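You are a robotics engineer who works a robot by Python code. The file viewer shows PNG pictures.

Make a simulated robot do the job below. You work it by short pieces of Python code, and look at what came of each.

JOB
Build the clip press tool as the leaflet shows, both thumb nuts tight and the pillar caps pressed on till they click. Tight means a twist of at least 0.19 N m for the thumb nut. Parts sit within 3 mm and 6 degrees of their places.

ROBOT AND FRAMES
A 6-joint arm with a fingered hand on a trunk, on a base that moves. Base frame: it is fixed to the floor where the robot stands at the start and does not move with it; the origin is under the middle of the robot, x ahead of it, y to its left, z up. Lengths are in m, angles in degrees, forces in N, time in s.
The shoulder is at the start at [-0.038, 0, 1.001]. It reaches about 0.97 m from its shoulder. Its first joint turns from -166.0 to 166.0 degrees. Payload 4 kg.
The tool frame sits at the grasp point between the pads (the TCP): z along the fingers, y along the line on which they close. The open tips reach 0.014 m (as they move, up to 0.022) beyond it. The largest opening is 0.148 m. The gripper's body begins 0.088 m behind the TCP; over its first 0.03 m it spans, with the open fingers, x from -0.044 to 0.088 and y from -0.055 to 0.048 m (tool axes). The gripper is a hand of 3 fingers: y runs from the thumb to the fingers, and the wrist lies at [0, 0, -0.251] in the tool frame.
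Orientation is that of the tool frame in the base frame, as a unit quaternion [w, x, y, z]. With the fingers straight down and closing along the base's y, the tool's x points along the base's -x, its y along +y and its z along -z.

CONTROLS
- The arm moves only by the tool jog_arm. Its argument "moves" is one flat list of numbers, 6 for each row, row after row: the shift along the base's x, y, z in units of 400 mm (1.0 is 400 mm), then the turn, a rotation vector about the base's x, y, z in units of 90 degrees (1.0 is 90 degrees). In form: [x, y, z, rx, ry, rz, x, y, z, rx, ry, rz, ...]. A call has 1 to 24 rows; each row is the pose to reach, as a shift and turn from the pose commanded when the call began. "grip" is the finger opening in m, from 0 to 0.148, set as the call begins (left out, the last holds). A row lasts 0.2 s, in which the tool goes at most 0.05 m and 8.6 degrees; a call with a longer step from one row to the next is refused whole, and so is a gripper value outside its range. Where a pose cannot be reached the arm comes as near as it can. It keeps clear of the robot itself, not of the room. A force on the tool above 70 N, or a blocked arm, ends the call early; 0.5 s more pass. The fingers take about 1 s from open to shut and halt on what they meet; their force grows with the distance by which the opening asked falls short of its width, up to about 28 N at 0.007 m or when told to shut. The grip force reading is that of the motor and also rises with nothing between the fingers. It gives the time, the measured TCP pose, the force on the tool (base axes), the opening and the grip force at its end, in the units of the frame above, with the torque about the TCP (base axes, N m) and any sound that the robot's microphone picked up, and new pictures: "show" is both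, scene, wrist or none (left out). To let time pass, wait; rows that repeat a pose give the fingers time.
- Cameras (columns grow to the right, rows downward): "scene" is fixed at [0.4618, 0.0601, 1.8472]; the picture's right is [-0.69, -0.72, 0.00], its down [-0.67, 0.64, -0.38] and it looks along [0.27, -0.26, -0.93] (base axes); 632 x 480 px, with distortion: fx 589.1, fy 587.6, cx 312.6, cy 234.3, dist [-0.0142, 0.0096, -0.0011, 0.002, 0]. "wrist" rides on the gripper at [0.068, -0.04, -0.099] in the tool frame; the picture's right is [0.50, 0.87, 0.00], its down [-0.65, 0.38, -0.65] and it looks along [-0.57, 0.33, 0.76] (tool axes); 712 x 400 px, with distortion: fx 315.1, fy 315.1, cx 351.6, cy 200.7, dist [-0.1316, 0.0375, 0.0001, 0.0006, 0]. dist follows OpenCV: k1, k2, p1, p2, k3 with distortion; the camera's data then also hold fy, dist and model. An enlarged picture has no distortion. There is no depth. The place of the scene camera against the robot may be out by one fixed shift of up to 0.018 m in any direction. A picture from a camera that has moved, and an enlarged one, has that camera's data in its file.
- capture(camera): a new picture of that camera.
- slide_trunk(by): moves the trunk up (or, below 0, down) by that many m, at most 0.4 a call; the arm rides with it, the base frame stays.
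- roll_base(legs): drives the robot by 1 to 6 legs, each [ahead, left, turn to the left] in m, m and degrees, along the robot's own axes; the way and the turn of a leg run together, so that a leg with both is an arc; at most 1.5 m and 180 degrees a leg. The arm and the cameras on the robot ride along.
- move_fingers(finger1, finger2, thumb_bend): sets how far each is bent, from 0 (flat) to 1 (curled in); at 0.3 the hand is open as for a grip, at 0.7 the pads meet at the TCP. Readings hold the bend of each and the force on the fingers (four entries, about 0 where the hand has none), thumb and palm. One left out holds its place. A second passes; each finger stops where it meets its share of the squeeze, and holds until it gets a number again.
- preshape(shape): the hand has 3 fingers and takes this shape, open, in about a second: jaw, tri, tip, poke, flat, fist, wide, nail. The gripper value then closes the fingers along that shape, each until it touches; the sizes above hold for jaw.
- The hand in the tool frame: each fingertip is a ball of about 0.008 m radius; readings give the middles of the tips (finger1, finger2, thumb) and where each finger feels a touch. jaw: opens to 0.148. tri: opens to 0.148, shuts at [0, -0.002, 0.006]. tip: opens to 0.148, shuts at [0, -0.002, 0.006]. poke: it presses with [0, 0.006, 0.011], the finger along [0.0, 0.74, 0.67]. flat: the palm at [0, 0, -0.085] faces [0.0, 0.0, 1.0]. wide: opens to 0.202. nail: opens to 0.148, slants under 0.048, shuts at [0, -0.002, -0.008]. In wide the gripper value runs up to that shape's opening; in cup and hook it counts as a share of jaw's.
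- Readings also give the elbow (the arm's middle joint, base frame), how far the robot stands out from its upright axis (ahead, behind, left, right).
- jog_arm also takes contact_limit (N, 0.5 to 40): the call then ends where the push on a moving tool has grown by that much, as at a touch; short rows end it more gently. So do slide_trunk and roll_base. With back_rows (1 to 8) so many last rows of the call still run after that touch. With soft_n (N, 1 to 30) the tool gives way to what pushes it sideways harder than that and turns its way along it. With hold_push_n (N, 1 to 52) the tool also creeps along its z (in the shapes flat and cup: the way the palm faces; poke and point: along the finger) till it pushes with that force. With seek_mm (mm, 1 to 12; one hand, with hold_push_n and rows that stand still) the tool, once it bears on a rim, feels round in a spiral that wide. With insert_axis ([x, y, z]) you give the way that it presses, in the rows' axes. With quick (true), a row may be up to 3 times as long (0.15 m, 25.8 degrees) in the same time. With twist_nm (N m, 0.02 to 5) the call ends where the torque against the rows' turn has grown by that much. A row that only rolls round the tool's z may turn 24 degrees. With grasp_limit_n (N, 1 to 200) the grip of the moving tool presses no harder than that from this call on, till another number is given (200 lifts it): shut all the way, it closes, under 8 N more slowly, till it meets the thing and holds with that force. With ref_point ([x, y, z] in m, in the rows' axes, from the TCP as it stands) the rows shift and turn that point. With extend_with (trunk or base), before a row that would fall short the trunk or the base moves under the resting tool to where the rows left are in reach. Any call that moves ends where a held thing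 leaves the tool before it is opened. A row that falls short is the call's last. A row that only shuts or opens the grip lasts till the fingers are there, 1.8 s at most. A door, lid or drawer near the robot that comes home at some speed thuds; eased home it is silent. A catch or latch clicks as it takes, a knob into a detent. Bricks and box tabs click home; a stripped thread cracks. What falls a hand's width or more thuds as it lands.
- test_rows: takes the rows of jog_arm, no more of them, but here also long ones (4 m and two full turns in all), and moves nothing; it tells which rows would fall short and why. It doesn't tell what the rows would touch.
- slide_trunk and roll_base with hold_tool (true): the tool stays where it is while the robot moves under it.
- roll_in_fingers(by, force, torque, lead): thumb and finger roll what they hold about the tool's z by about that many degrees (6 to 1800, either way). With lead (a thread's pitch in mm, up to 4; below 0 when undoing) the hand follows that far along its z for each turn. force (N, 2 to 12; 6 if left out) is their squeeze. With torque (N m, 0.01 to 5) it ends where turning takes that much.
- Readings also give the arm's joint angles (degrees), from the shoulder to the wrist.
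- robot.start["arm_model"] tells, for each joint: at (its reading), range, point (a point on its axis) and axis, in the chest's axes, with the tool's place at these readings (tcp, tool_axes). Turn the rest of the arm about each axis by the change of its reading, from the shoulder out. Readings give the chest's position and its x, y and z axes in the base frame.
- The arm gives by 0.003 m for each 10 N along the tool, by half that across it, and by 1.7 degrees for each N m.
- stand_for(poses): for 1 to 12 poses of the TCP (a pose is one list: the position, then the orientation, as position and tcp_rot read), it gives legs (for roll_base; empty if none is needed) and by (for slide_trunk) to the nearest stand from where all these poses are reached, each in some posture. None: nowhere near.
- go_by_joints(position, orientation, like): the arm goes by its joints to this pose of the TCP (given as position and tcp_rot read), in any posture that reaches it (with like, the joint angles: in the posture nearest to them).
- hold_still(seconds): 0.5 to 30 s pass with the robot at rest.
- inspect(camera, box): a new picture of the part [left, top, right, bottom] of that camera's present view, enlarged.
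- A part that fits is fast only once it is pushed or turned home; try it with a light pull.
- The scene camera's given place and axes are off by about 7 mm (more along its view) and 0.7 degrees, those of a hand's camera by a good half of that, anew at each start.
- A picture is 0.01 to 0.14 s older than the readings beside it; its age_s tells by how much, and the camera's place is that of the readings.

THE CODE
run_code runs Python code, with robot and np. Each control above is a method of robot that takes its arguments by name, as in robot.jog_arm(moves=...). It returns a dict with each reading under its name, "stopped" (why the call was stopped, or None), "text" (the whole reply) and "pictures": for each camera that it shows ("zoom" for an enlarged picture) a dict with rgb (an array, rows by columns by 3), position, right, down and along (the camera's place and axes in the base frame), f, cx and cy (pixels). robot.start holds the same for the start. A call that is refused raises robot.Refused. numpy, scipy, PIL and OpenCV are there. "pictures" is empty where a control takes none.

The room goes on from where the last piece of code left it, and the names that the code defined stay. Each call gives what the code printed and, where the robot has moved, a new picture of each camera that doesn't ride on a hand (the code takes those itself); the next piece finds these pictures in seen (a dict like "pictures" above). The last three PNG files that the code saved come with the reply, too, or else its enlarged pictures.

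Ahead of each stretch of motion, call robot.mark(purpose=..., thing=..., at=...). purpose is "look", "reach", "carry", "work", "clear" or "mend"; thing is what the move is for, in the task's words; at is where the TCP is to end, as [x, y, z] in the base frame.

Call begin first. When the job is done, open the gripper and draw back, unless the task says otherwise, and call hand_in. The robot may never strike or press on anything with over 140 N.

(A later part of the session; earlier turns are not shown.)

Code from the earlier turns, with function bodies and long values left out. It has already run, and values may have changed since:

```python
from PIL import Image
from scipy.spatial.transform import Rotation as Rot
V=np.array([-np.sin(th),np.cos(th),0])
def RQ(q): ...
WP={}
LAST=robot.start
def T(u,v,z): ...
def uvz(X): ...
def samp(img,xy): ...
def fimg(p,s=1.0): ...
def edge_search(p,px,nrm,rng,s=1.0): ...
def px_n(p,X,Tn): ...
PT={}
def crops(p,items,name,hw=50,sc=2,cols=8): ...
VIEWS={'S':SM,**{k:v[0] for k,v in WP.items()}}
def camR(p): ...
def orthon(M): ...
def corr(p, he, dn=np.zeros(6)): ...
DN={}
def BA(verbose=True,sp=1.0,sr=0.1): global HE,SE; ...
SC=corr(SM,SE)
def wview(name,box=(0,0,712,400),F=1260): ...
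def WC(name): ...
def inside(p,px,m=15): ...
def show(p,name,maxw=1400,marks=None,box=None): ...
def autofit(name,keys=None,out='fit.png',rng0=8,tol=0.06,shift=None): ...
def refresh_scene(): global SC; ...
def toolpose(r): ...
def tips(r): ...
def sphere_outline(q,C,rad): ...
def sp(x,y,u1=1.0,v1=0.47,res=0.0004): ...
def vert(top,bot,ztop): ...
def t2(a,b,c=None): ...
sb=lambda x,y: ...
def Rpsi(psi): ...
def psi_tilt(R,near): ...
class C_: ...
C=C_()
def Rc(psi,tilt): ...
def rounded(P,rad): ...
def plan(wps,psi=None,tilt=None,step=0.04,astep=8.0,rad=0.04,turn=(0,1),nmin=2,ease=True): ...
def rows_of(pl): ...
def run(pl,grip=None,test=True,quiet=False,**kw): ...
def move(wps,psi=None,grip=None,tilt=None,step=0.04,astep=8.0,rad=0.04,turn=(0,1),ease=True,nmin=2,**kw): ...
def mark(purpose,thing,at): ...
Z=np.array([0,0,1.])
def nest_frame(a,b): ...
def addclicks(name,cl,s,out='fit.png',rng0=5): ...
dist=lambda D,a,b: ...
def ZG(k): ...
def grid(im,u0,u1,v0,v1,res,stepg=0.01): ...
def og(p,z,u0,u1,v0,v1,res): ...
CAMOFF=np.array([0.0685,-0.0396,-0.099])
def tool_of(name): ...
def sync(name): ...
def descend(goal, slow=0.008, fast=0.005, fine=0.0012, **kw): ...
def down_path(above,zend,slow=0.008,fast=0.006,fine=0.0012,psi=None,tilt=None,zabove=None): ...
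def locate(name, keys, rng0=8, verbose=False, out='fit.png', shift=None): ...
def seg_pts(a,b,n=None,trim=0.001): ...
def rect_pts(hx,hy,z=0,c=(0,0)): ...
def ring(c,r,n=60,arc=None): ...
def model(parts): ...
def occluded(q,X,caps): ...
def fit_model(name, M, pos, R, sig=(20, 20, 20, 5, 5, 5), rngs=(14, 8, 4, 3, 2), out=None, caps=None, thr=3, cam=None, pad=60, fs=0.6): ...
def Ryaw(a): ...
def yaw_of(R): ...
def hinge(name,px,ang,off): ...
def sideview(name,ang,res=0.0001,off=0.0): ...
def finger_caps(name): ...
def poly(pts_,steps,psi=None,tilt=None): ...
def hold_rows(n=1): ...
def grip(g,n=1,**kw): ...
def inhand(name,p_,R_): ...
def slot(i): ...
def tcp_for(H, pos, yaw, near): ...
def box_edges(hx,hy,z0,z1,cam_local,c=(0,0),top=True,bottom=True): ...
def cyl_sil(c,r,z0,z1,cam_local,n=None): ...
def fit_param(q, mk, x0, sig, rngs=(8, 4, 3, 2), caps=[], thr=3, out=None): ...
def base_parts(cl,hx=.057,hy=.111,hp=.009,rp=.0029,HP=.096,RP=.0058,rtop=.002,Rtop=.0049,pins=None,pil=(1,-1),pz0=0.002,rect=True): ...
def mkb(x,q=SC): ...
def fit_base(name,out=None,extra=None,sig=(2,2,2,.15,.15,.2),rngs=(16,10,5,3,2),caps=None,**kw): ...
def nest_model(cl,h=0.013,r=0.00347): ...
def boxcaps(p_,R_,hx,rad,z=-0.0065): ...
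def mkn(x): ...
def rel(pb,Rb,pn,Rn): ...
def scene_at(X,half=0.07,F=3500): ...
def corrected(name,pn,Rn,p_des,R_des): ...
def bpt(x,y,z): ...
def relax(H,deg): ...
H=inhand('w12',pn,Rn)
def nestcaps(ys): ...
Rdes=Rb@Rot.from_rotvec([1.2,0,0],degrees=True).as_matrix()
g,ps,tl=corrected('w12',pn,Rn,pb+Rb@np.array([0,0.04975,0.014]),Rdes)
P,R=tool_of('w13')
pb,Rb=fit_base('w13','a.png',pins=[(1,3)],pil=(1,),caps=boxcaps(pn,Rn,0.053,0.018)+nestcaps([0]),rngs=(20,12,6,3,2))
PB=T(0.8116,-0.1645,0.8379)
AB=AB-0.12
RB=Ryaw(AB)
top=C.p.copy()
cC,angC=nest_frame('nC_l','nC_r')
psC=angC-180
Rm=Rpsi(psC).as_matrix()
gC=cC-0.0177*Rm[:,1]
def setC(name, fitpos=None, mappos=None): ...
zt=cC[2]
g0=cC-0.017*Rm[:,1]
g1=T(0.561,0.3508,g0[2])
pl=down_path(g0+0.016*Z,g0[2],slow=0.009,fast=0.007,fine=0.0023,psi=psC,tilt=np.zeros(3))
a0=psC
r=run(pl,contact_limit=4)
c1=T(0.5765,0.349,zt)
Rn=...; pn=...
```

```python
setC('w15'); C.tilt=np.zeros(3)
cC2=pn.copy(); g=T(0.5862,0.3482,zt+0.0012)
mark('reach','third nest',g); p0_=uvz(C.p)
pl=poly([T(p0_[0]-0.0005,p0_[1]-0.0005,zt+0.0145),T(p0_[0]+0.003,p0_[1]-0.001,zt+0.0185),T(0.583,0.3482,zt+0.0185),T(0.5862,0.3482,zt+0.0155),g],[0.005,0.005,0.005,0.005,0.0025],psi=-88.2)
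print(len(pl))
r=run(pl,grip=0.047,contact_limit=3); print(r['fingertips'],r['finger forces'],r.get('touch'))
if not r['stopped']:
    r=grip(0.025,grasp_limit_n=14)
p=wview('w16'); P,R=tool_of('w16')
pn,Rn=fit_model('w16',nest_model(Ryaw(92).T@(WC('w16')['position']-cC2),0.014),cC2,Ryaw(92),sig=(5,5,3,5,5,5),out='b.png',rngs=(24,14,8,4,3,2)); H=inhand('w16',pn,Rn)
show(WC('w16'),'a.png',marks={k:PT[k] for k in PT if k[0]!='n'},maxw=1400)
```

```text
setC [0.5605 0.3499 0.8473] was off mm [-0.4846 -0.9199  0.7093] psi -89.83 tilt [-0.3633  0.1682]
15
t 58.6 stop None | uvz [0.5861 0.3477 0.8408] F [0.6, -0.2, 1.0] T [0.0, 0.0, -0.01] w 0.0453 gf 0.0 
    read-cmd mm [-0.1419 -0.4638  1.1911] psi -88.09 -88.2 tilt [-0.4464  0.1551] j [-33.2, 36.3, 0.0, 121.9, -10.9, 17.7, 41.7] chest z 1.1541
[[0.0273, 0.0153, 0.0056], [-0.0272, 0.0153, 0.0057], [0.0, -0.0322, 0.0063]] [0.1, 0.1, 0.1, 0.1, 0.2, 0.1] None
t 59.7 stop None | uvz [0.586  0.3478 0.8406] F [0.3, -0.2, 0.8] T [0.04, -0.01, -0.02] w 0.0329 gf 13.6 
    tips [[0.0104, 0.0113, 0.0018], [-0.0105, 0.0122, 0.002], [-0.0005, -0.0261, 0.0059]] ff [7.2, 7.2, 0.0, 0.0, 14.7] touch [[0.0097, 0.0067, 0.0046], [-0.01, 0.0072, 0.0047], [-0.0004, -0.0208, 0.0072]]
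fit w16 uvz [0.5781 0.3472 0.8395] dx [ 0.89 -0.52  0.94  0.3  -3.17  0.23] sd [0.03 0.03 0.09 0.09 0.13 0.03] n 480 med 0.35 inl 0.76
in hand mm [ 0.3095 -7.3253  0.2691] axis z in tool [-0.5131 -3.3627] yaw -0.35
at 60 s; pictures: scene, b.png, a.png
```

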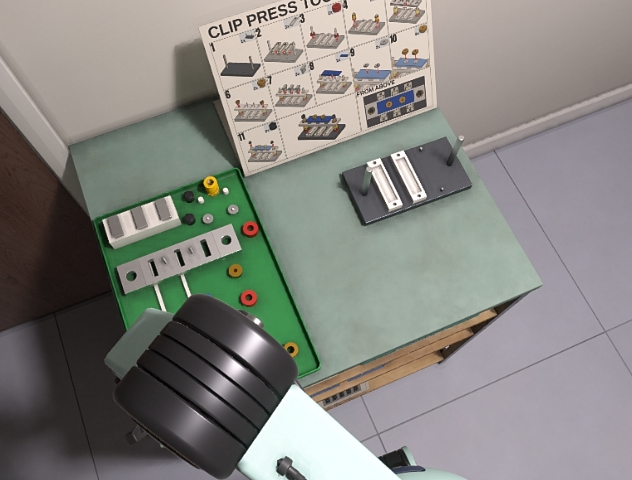

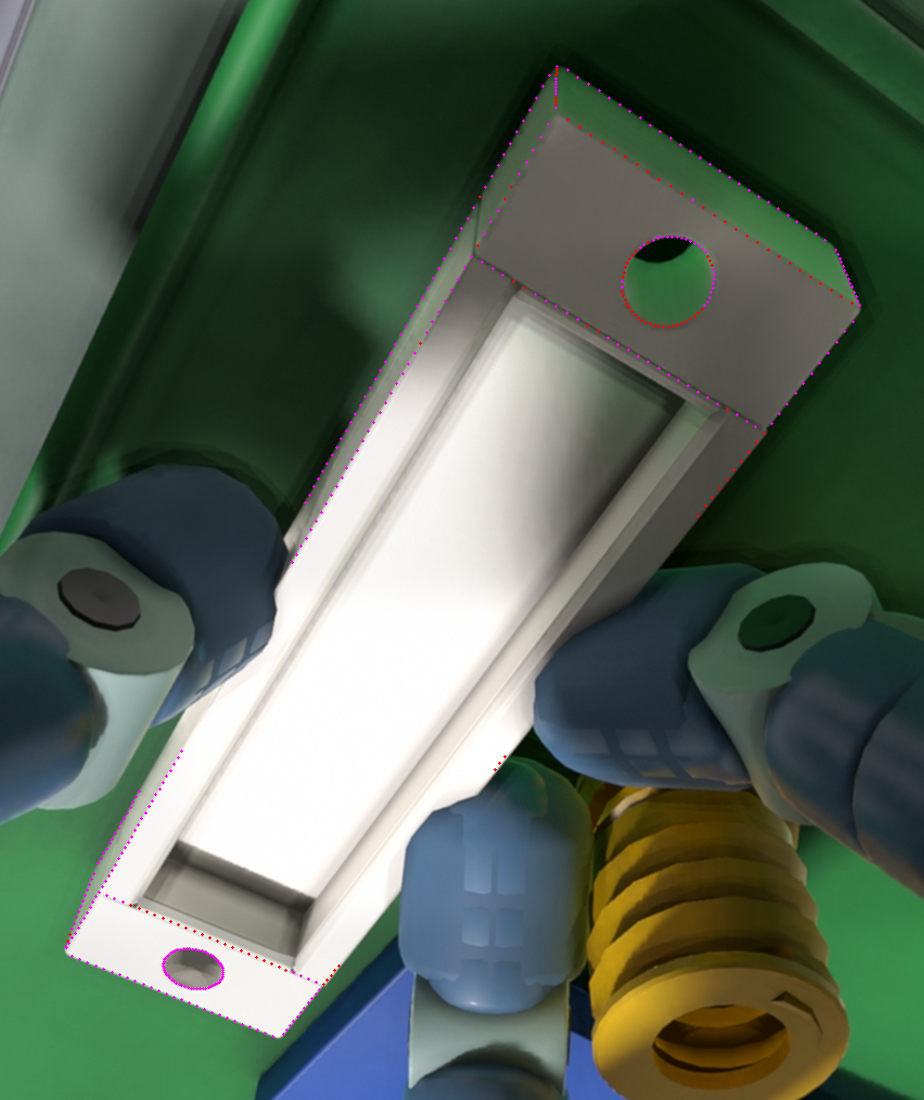

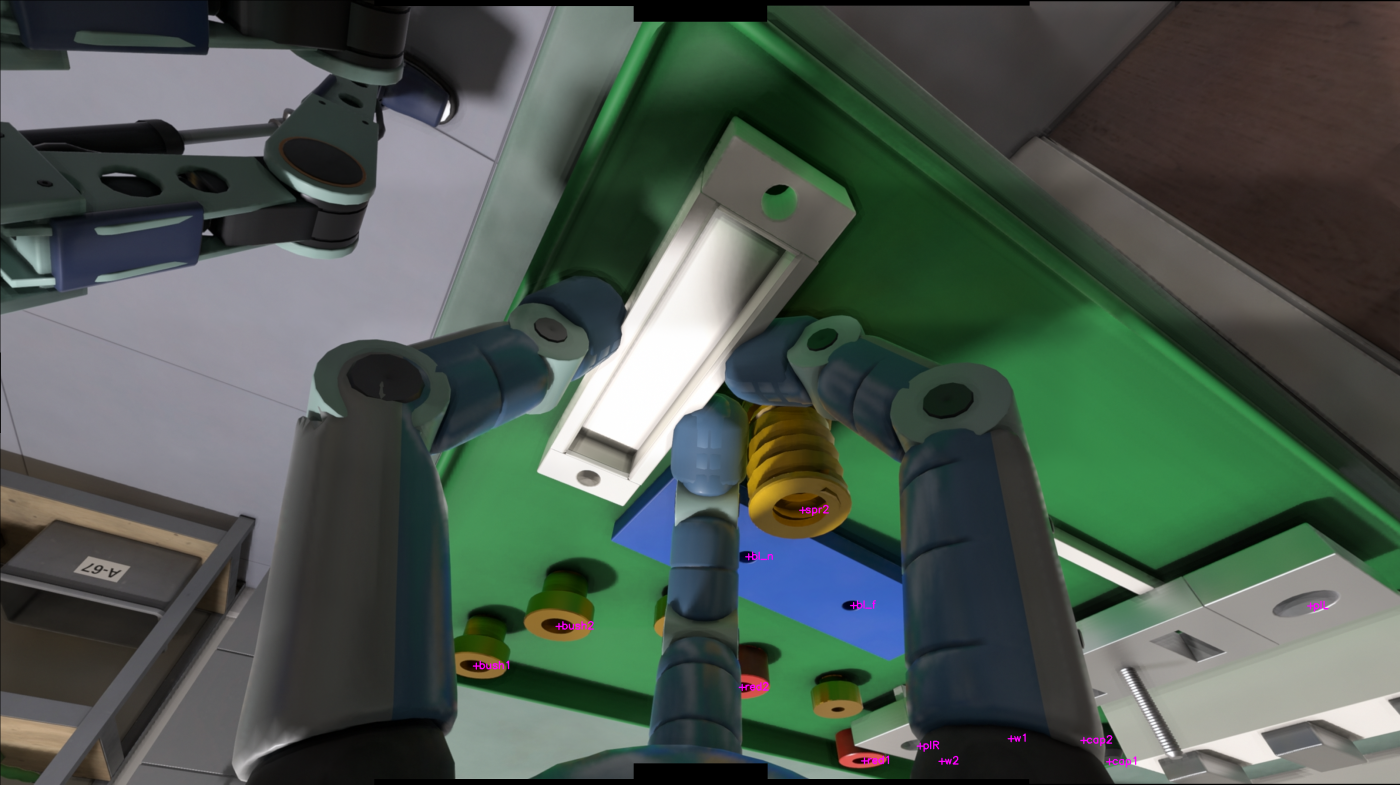

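```python
Hh=relax(H,0.9); Hh=(Hh[0]+np.array([0,-0.0003,0.0004]),Hh[1])
g,ps,tl=tcp_for(Hh,bpt(0,-0.05,0.0087+0.008+0.014),AB,-180); tl=tl*np.array([1,1,0]); print(uvz(g),ps,uvz(tl))
mark('carry','third nest to the right pins',g)
u_,v_,z_=uvz(g); p0_=uvz(C.p)
pl=plan([T(p0_[0]-0.001,p0_[1],0.925),T(0.74,-0.06,0.982),T(u_,v_,0.978),g],ps,tilt=tl,rad=[0.045,0.08,0.022],step=0.045,turn=(0.08,0.82)); print(len(pl))
r=run(pl); print(r['fingertips'],r['finger forces'])
p=wview('w17'); q=WC('w17'); P,R=tool_of('w17')
pn,Rn=fit_model('w17',nest_model(H[1].T@(CAMOFF-H[0]),0.014),P+R@H[0],R@H[1],sig=(5,5,3,5,5,5),out='b.png',rngs=(20,14,8,4,3,2)); H=inhand('w17',pn,Rn)
pb,Rb=fit_base('w17','a.png',pins=[],pil=(1,-1),caps=boxcaps(pn,Rn,0.053,0.018)+nestcaps([0,0.05]),rngs=(20,12,6,3,2)); rel(pb,Rb,pn,Rn)
```

```text
[ 0.81   -0.2221  0.8689] -181.56959462074985 [2.4844 0.3099 0.    ]
19
t 64.0 stop None | uvz [ 0.8112 -0.2236  0.8706] F [-0.5, 0.5, -1.0] T [0.04, 0.0, 0.03] w 0.0318 gf 14.0 
    read-cmd mm [ 1.1484 -1.4959  1.6588] psi -181.39 -181.57 tilt [2.3073 0.7625] j [32.1, 61.1, 0.0, 55.9, 5.5, 60.1, 56.8] chest z 1.1541
[[0.0096, 0.0124, 0.0019], [-0.0087, 0.0117, 0.0019], [-0.0005, -0.0261, 0.0059]] [7.3, 7.5, 0.1, 0.0, 15.0, 0.0]
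fit w17 uvz [ 0.8123 -0.2147  0.8714] dx [ 0.73  1.06  2.01 -6.38 -1.9   1.27] sd [0.04 0.04 0.1  0.23 0.1  0.03] n 487 med 1.2 inl 0.45
in hand mm [ 0.9908 -8.4831 -1.7043] axis z in tool [-2.6481 -9.6213] yaw -1.8
fit w17 uvz [ 0.8122 -0.165   0.8377] dx [ 0.64 -0.48 -0.24  0.08 -0.09 -0.39] sd [0.04 0.05 0.03 0.04 0.07 0.03] n 222 med 0.52 inl 0.68
rel mm [  1.49 -49.69  33.85] rot [-7.37 -1.85  1.75]
at 64 s; pictures: scene, b.png, a.png
```

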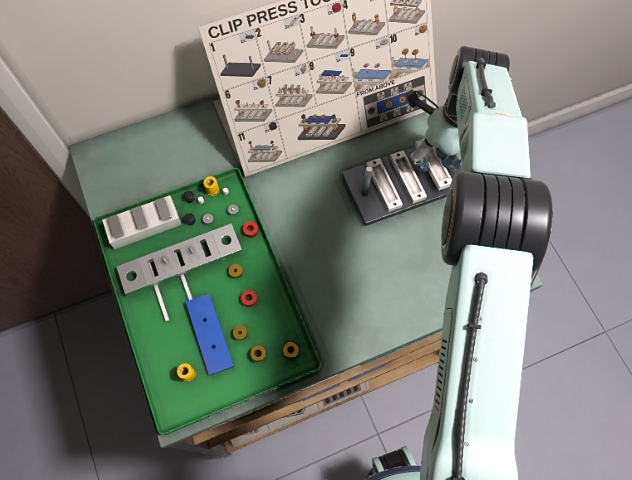

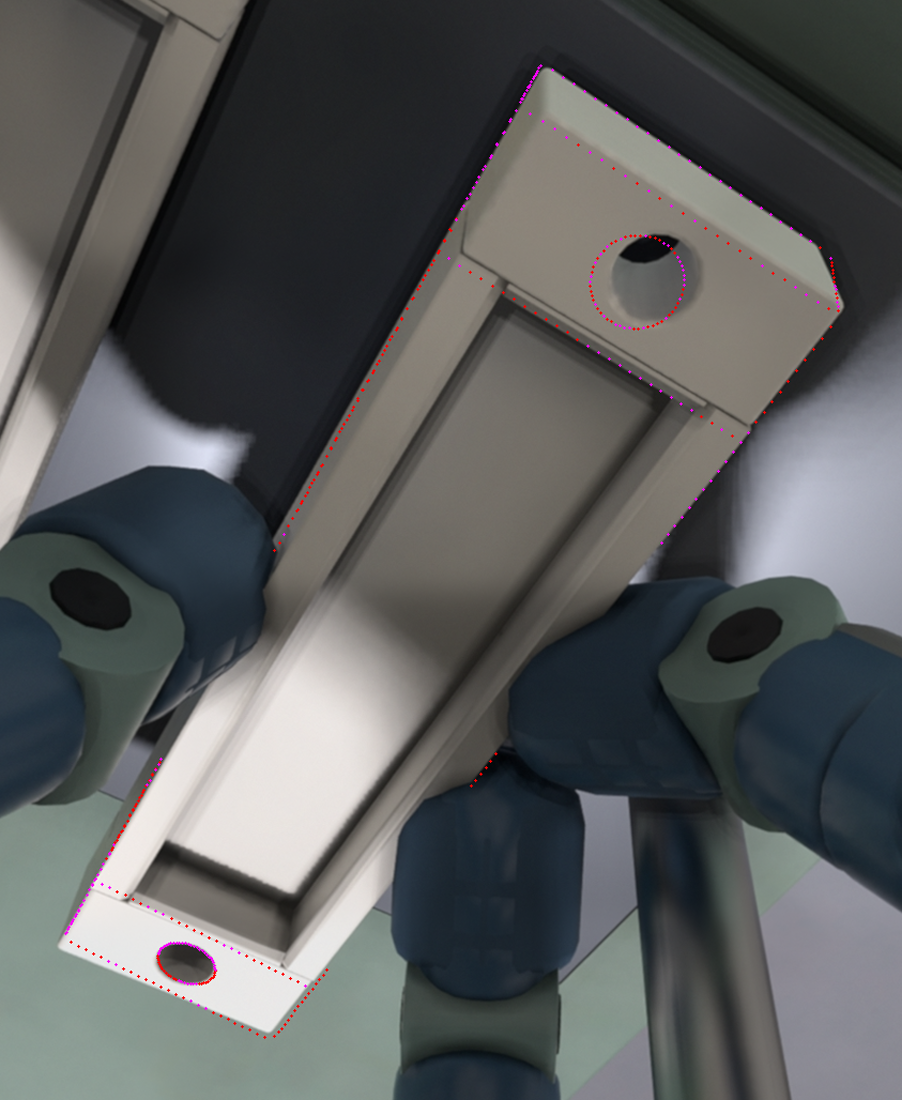

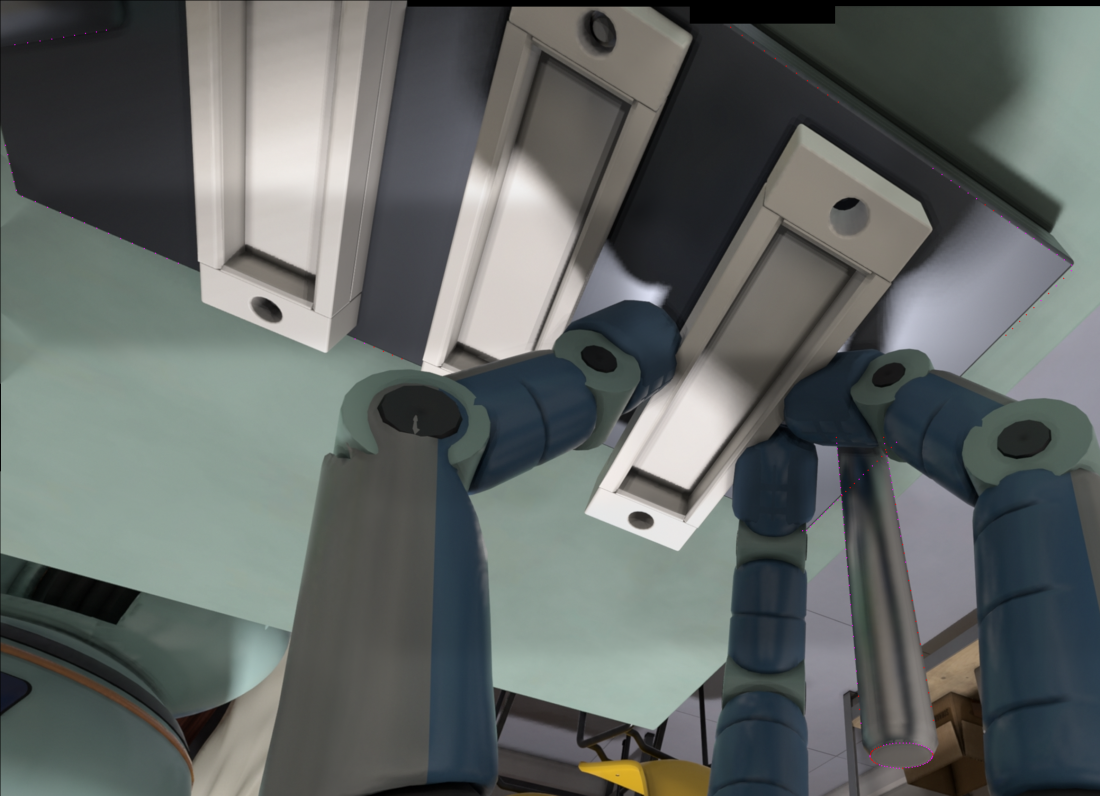

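```python
import io,contextlib
def edge_score(q,M,p_,R_,cp):
    X=p_+M[0]@R_.T; px,n=px_n(q,X,M[1]@R_.T); h,w_=q['rgb'].shape[:2]
    ok=~occluded(q,X,cp)&(px[:,0]>10)&(px[:,0]<w_-10)&(px[:,1]>50)&(px[:,1]<h-10)
    t,g=edge_search(q,px[ok],n[ok],3); return float((np.exp(-0.5*(t/1.2)**2)*np.minimum(g/8,1)).mean())
def fit_multi(name,M,pos,R,sig=(5,5,3,5,5,5),out=None,caps=None,n=8,jit=(.8,.8,.8,1,1,.5),**kw):
    rs=np.random.RandomState(0); best=None; q=WC(name); fimg(VIEWS[name]); q['_f1.0']=VIEWS[name]['_f1.0']; cp=finger_caps(name)+(caps or [])
    for i in range(n):
        d=rs.randn(6)*np.array(jit)*(i>2); rn=[(6,4,3,2),(10,6,3,2),(20,12,6,3,2)][i%3]
        with contextlib.redirect_stdout(io.StringIO()):
            p_,R_=fit_model(name,M,pos+T(*d[:3])*1e-3,Rot.from_rotvec(T(*d[3:]),degrees=True).as_matrix()@R,sig=sig,rngs=rn,caps=caps,**kw)
        sc=edge_score(q,M,p_,R_,cp)
        if best is None or sc>best[0]: best=(sc,p_,R_)
    print('score',round(best[0],2),end=' ')
    return fit_model(name,M,best[1],best[2],sig=sig,rngs=(3,2),out=out,caps=caps,**kw)
P,R=tool_of('w17'); H0=(Hh[0],relax(Hh,-1.2)[1])
pn,Rn=fit_multi('w17',nest_model(H0[1].T@(CAMOFF-H0[0]),0.014),P+R@H0[0],R@H0[1],out='b.png'); H=inhand('w17',pn,Rn); rel(pb,Rb,pn,Rn)
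pm,Rm_=fit_model('w17',nest_model(Rb.T@(WC('w17')['position']-pb-0.05*V),0.014),pb+Rb@np.array([0,.05,.014]),Rb,sig=(2,2,2,.1,.1,1),rngs=(6,4,3,2)); rel(pb,Rb,pm,Rm_)
pm,Rm_=fit_model('w17',nest_model(Rb.T@(WC('w17')['position']-pb),0.014),pb+Rb@np.array([0,0,.014]),Rb,sig=(2,2,2,.1,.1,1),rngs=(6,4,3,2)); rel(pb,Rb,pm,Rm_)
```

```text
score 0.76 fit w17 uvz [ 0.812  -0.2157  0.8694] dx [-0.    0.   -0.   -0.01  0.   -0.  ] sd [0.03 0.03 0.09 0.16 0.07 0.03] n 479 med 0.36 inl 0.73
in hand mm [ 0.7335 -7.4622  0.2645] axis z in tool [-0.2417 -3.4887] yaw -0.4
rel mm [  1.21 -50.63  31.84] rot [-1.17  0.48  0.55]
fit w17 uvz [ 0.8144 -0.1151  0.8521] dx [ 0.8  -0.1   0.4   0.16 -0.01  0.29] sd [0.17 0.09 0.15 0.09 0.09 0.07] n 348 med 0.93 inl 0.53
rel mm [ 0.8  49.92 14.39] rot [ 0.16 -0.01  0.29]
fit w17 uvz [ 0.8126 -0.1646  0.8526] dx [ 0.38  0.39  0.96 -0.01  0.    0.26] sd [0.05 0.03 0.13 0.09 0.1  0.04] n 303 med 0.24 inl 0.77
rel mm [ 0.37  0.4  14.95] rot [-0.01  0.    0.26]
at 64 s; pictures: b.png
```

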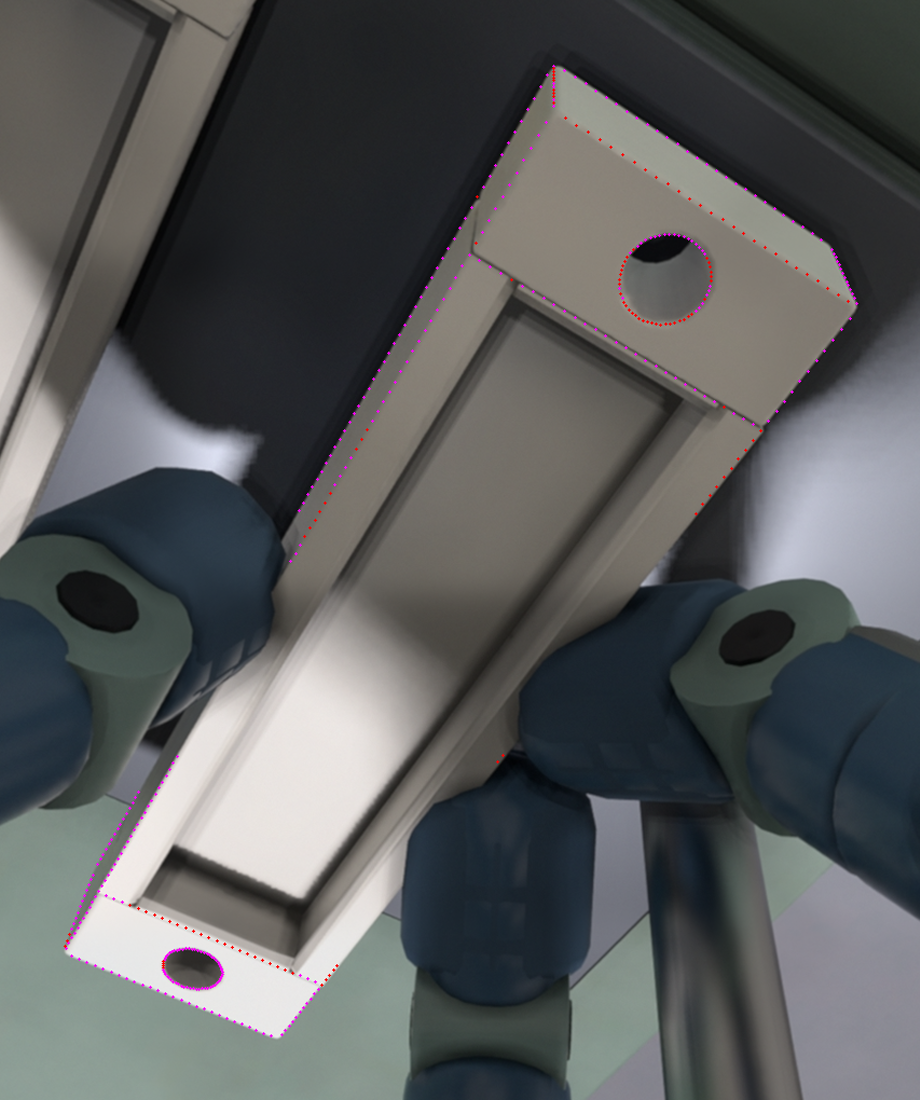

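```python
Rdes=Rb@Rot.from_rotvec([-1.1,0.2,0.15],degrees=True).as_matrix()
g,ps,tl=corrected('w17',pn,Rn,pb+Rb@np.array([0.0,-0.04972,0.014]),Rdes); print(uvz(g-C.p)*1000,ps,uvz(tl))
mark('carry','third nest onto the right pins',g)
pl=down_path(g+0.0135*Z,g[2]-0.001,slow=0.0145,fast=0.003,fine=0.0016,psi=ps,tilt=tl); print(len(pl))
r=run(pl,contact_limit=4); print('left mm',(C.p[2]-g[2])*1000,r['finger forces'])
p=wview('w18'); P,R=tool_of('w18')
pn,Rn=fit_multi('w18',nest_model(H[1].T@(CAMOFF-H[0]),0.014),P+R@H[0],R@H[1],out='b.png',n=3)
pb,Rb=fit_base('w18',None,pins=[],pil=(-1,),caps=boxcaps(pn,Rn,0.053,0.018)+nestcaps([0,0.05]),rngs=(20,12,6,3,2)); rel(pb,Rb,pn,Rn)
Image.fromarray(og(SC,PT['red1'][2],0.68,0.86,0.12,0.25,0.00018)).save('c.png')
```

```text
[ -1.2039   0.981  -17.8579] -181.96762145589753 [2.5456 0.0067 0.    ]
12
t 66.2 stop stopped in row 8: the force on the tool changed by as much as was asked; the commanded pose now lies on the row's line, as far along as the tool got | uvz [ 0.8095 -0.2203  0.8603] F [0.7, -1.2, 0.7] T [-0.02, 0.0, 0.0] w 0.032 gf 13.9 
    stopped in row 8: the force on the tool changed by as much as was asked; the commanded pose now lies on the row's line, as far along as the tool got
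left mm 9.216638193981886 [7.9, 7.6, 0.1, 0.0, 15.3, 0.0]
score 0.76 fit w18 uvz [ 0.8111 -0.2135  0.8606] dx [-0. -0. -0.  0. -0.  0.] sd [0.03 0.03 0.08 0.15 0.07 0.03] n 478 med 0.34 inl 0.73
fit w18 uvz [ 0.8125 -0.1659  0.838 ] dx [ 0.88 -1.37  0.12 -0.01 -0.05 -0.29] sd [0.11 0.09 0.1  0.08 0.11 0.07] n 178 med 0.74 inl 0.57
rel mm [ -0.1  -47.64  22.52] rot [-1.71  0.44 -0.36]
at 66 s; pictures: scene, b.png, c.png
```

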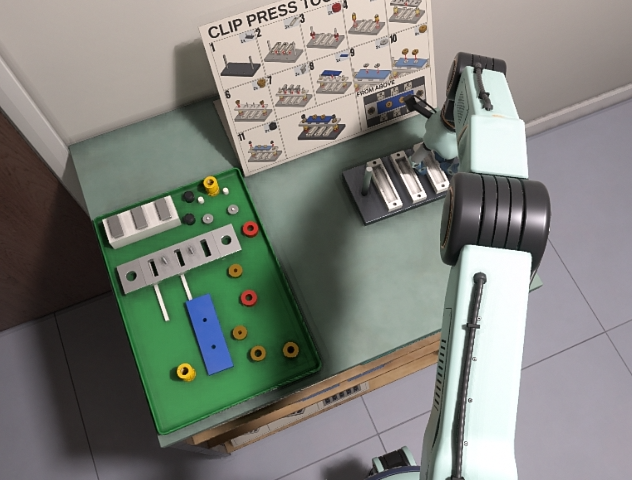

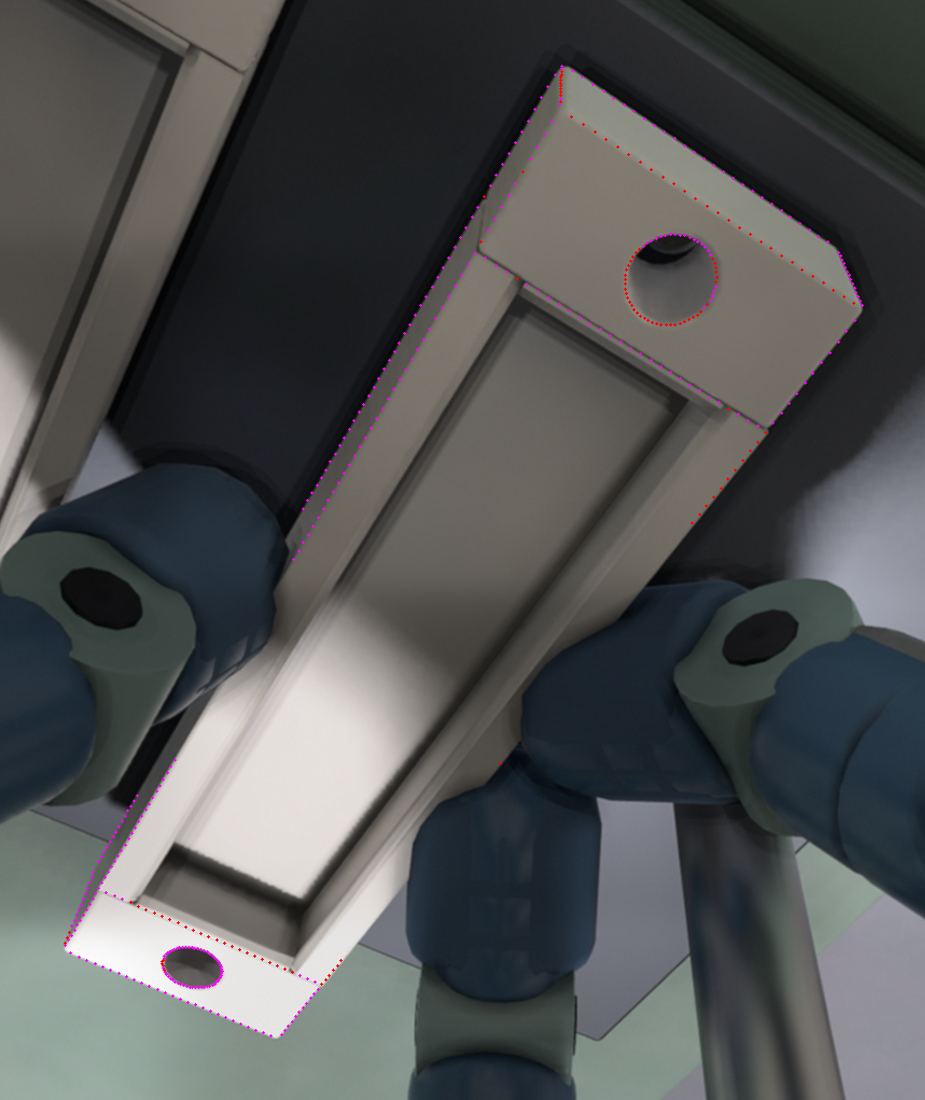

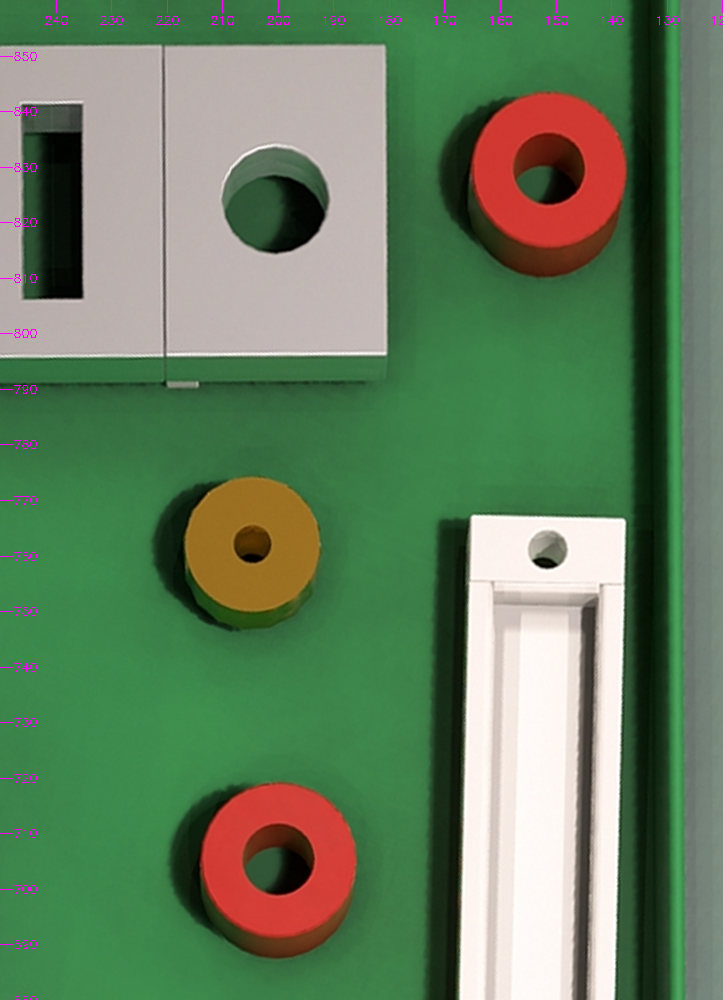

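```python
def meas_nest(name,ys_done,pil,out='b.png'):
    global H
    p=wview(name); P,R=tool_of(name)
    pn,Rn=fit_multi(name,nest_model(H[1].T@(CAMOFF-H[0]),0.014),P+R@H[0],R@H[1],out=out,n=3); H=inhand(name,pn,Rn)
    pb,Rb=fit_base(name,'a.png',pins=[],pil=pil,caps=boxcaps(pn,Rn,0.053,0.018)+nestcaps(ys_done),rngs=(20,12,6,3,2),sig=(2,2,2,.12,.12,.12)); rel(pb,Rb,pn,Rn)
    pm,Rm_=fit_model(name,nest_model(Rb.T@(WC(name)['position']-pb),0.014),pb+Rb@np.array([0,0,.014]),Rb,sig=(2,2,.3,.1,.1,1),rngs=(8,4,3,2)); rel(pb,Rb,pm,Rm_)
    return pb,Rb,pn,Rn
pm,Rm_=fit_model('w18',nest_model(Rb.T@(WC('w18')['position']-pb),0.014),pb+Rb@np.array([0,0,.014]),Rb,sig=(2,2,.3,.1,.1,1),rngs=(8,4,3,2)); rel(pb,Rb,pm,Rm_)
C.psi,tl=psi_tilt(RQ(LAST['tcp_rot']),C.psi); C.tilt=tl*np.array([1,1,0]); print(C.psi,uvz(C.tilt))
g=C.p+T(0,-0.0018,0.001)
mark('mend','third nest onto the right pins',g)
r=run([(C.p+0.001*Z,C.psi,C.tilt),(g,C.psi+0.3,C.tilt)])
pb,Rb,pn,Rn=meas_nest('w19',[0,0.05],(-1,))
```

```text
fit w18 uvz [ 0.8125 -0.1653  0.8527] dx [ 0.07  0.52  0.7  -0.03 -0.02  0.19] sd [0.04 0.04 0.13 0.09 0.09 0.04] n 297 med 0.3 inl 0.76
rel mm [ 0.06  0.53 14.7 ] rot [-0.03 -0.02  0.19]
-181.98806899786302 [2.4853 0.4318 0.    ]
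t 66.8 stop None | uvz [ 0.8094 -0.2223  0.8606] F [-0.7, 0.6, 0.7] T [-0.02, -0.02, 0.02] w 0.032 gf 13.9 
    read-cmd mm [-0.0778 -0.1682 -0.7   ] psi -181.99 -181.69 tilt [2.4853 0.4318] j [32.0, 61.4, 0.0, 56.8, 5.6, 58.9, 57.1] chest z 1.1541
score 0.77 fit w19 uvz [ 0.81   -0.2155  0.862 ] dx [ 0.  0.  0. -0.  0.  0.] sd [0.03 0.03 0.08 0.15 0.07 0.03] n 478 med 0.31 inl 0.74
in hand mm [ 0.6654 -7.6364 -0.0668] axis z in tool [-0.3041 -4.1201] yaw -0.21
fit w19 uvz [ 0.8122 -0.166   0.838 ] dx [ 0.56 -1.5   0.09 -0.05 -0.04 -0.17] sd [0.08 0.08 0.08 0.07 0.1  0.05] n 184 med 0.74 inl 0.61
rel mm [ -0.94 -49.53  23.98] rot [-1.63  0.26 -0.28]
fit w19 uvz [ 0.8124 -0.1654  0.8528] dx [ 0.23  0.6   0.84 -0.01 -0.02  0.08] sd [0.04 0.04 0.13 0.09 0.09 0.04] n 286 med 0.28 inl 0.77
rel mm [ 0.22  0.61 14.84] rot [-0.01 -0.03  0.08]
at 67 s; pictures: scene, b.png, a.png
```

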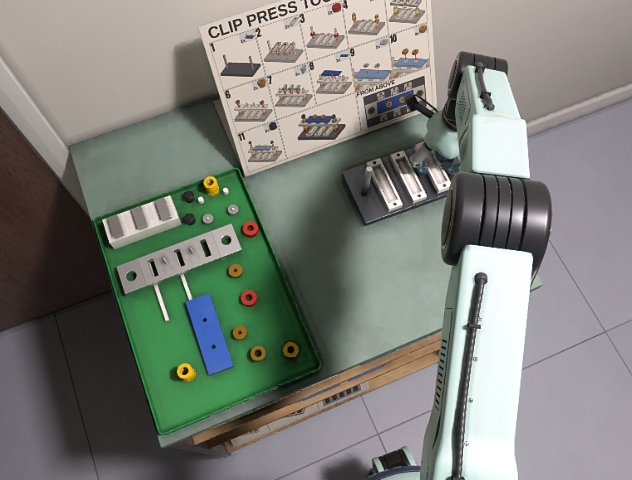

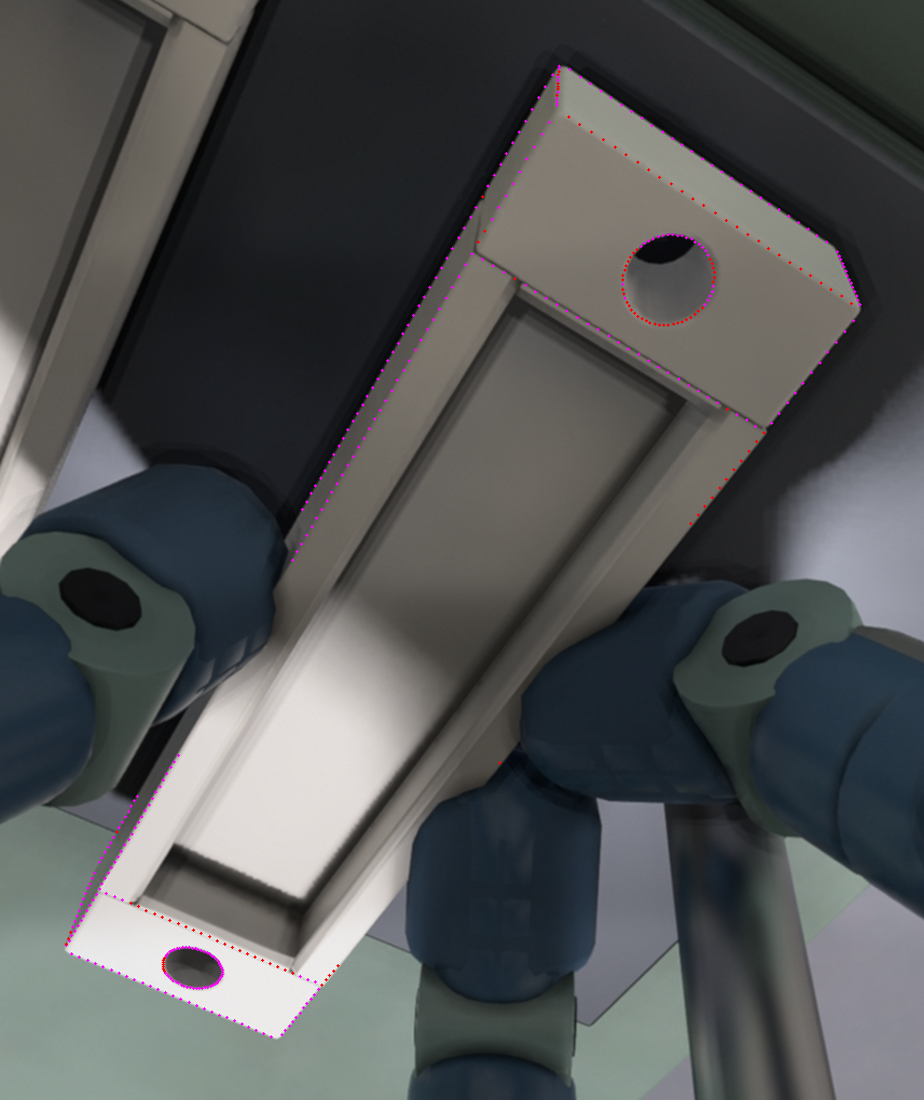

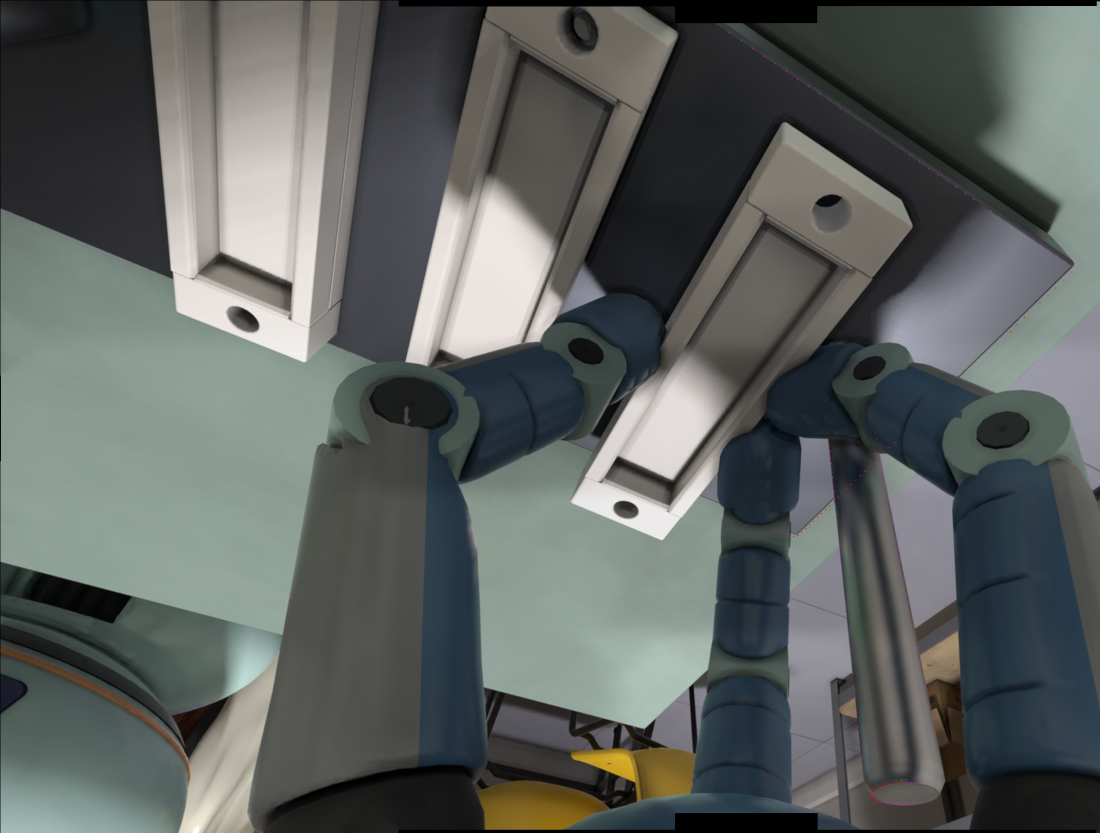

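```python
g=C.p+T(0.0008,0,-0.010)
mark('carry','third nest onto the right pins',g)
pl=down_path(g+0.0095*Z,g[2]-0.001,slow=0.0105,fast=0.003,fine=0.0016); print(len(pl))
r=run(pl,contact_limit=4); print('left mm',(C.p[2]-g[2])*1000,r['finger forces'])
pb,Rb,pn,Rn=meas_nest('w20',[0,0.05],(-1,))
```

```text
8
t 68.7 stop stopped in row 7: the force on the tool changed by as much as was asked; the commanded pose now lies on the row's line, as far along as the tool got | uvz [ 0.8106 -0.2229  0.8571] F [-0.3, -0.4, 1.6] T [0.02, -0.03, 0.03] w 0.032 gf 14.3 
    stopped in row 7: the force on the tool changed by as much as was asked; the commanded pose now lies on the row's line, as far along as the tool got
left mm 5.800000000000027 [8.1, 7.4, 0.0, 0.1, 15.3, 0.0]
score 0.32 fit w20 uvz [ 0.8087 -0.2166  0.8513] dx [-0.02 -0.11 -0.13  0.4   0.25 -0.1 ] sd [0.06 0.05 0.19 0.25 0.19 0.05] n 466 med 1.11 inl 0.46
in hand mm [-0.8894 -7.321   5.129 ] axis z in tool [-0.5631 -9.0724] yaw -0.08
fit w20 uvz [ 0.8111 -0.1664  0.8367] dx [-0.48 -1.91 -1.19 -0.09  0.05 -0.06] sd [0.08 0.06 0.1  0.05 0.07 0.05] n 171 med 0.44 inl 0.64
rel mm [ -1.27 -50.25  14.48] rot [-6.69 -0.06 -0.53]
fit w20 uvz [ 0.8115 -0.1659  0.852 ] dx [ 0.42  0.53  1.28 -0.04 -0.05 -0.08] sd [0.05 0.04 0.14 0.09 0.09 0.05] n 290 med 0.41 inl 0.73
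rel mm [ 0.41  0.53 15.28] rot [-0.04 -0.05 -0.08]
at 69 s; pictures: scene, b.png, a.png
```

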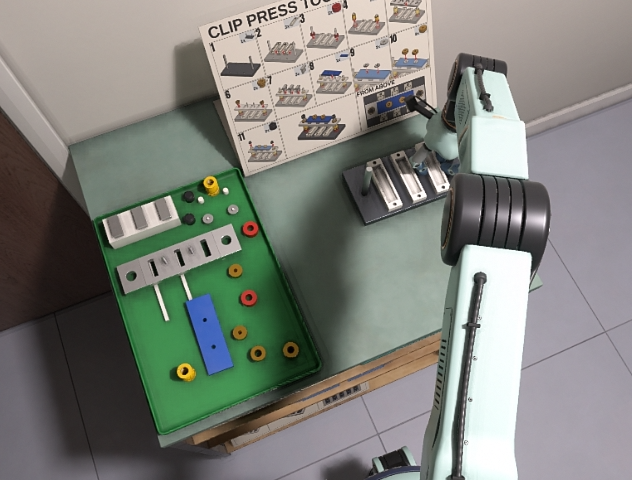

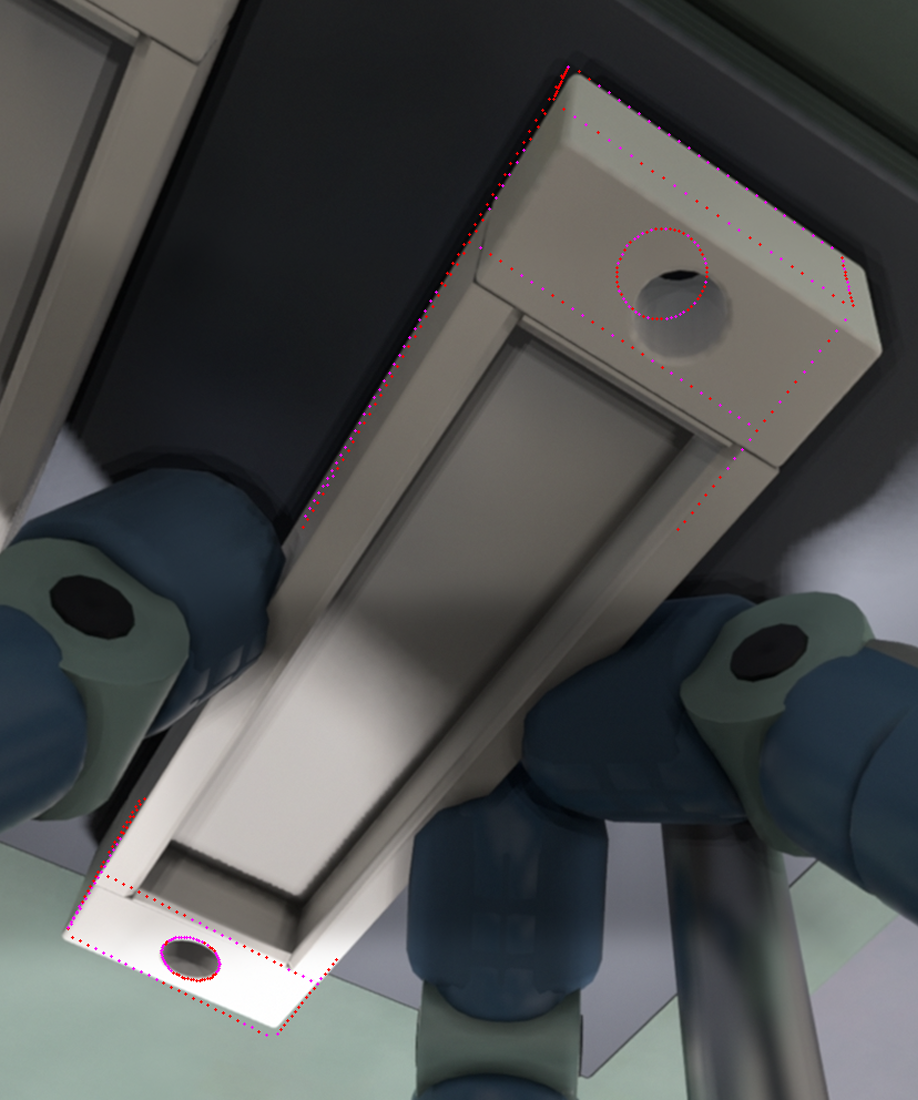

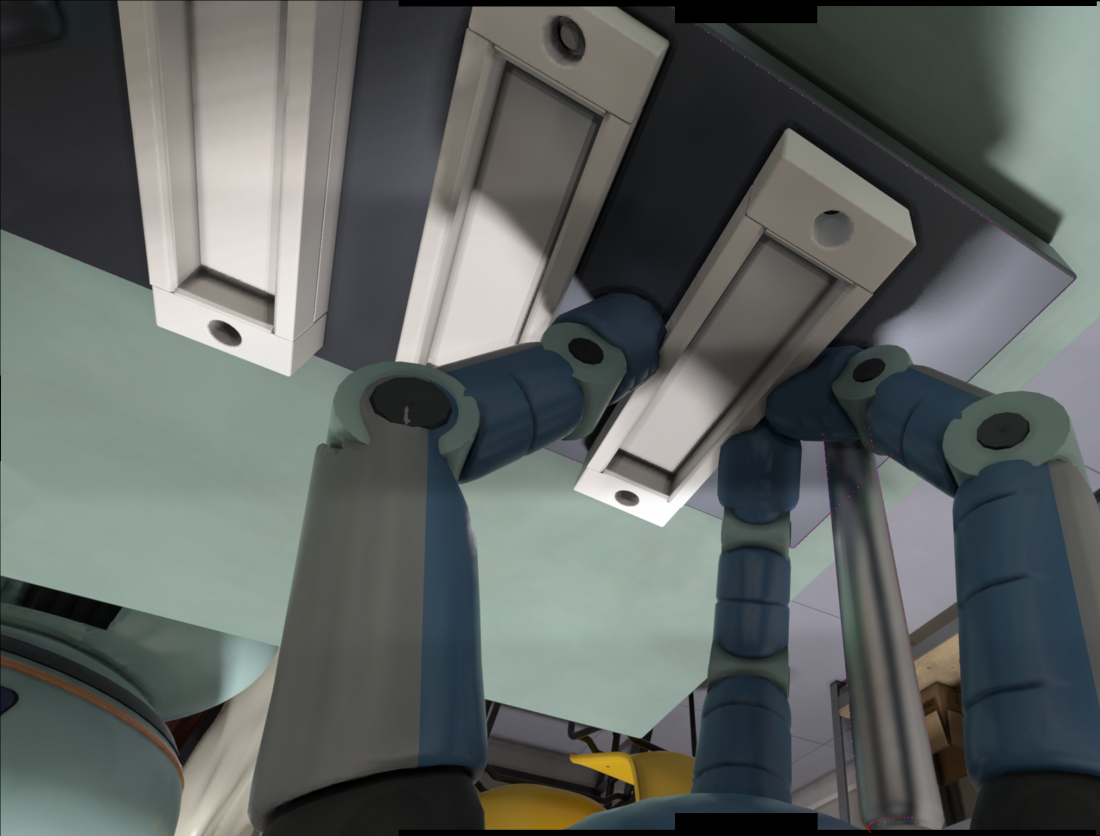

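```python
P,R=tool_of('w20'); Hs=(np.array([0.0007,-0.0076,0.0]),Rot.from_rotvec([0,0,0]).as_matrix()@H0[1])
R1=Rot.from_rotvec(-6*V,degrees=True).as_matrix()@R@Hs[1]
pn,Rn=fit_multi('w20',nest_model(Hs[1].T@(CAMOFF-Hs[0]),0.014),P+R@Hs[0],R1,out='b.png',n=15,jit=(1,1,1,1.5,2,1)); H=inhand('w20',pn,Rn); rel(pb,Rb,pn,Rn)
for sx in (1,-1): print(sx,(Rb.T@(pn+Rn@np.array([sx*0.047,0,-0.014])-pb)*1000).round(2))
qs=scene_at(PB+0.02*Z,0.12)
pn_map=PB+RB@(Rb.T@(pn-pb)); Rn_map=RB@Rb.T@Rn
ps_,Rs_=fit_model('S',nest_model(Rn_map.T@(qs['position']-pn_map),0.014),pn_map,Rn_map,sig=(2,2,0.1,0.1,0.1,1),cam=qs,out='a.png',rngs=(5,3,2))
```

```text
score 0.77 fit w20 uvz [ 0.8096 -0.2165  0.8565] dx [-0.    0.   -0.   -0.01 -0.    0.  ] sd [0.03 0.03 0.08 0.15 0.06 0.03] n 465 med 0.37 inl 0.74
in hand mm [-0.0673 -7.6098 -0.1444] axis z in tool [-5.6868 -3.8534] yaw 0.06
rel mm [ -0.41 -50.19  19.76] rot [-1.46 -5.23 -0.95]
1 [ 47.66 -51.28  10.11]
-1 [-45.93 -49.83   1.53]
fit S uvz [ 0.8109 -0.2153  0.8577] dx [ 0.79 -0.64  0.   -0.03 -0.02 -0.1 ] sd [0.07 0.07 0.1  0.1  0.09 0.08] n 614 med 0.38 inl 0.71
at 69 s; pictures: b.png, a.png
```

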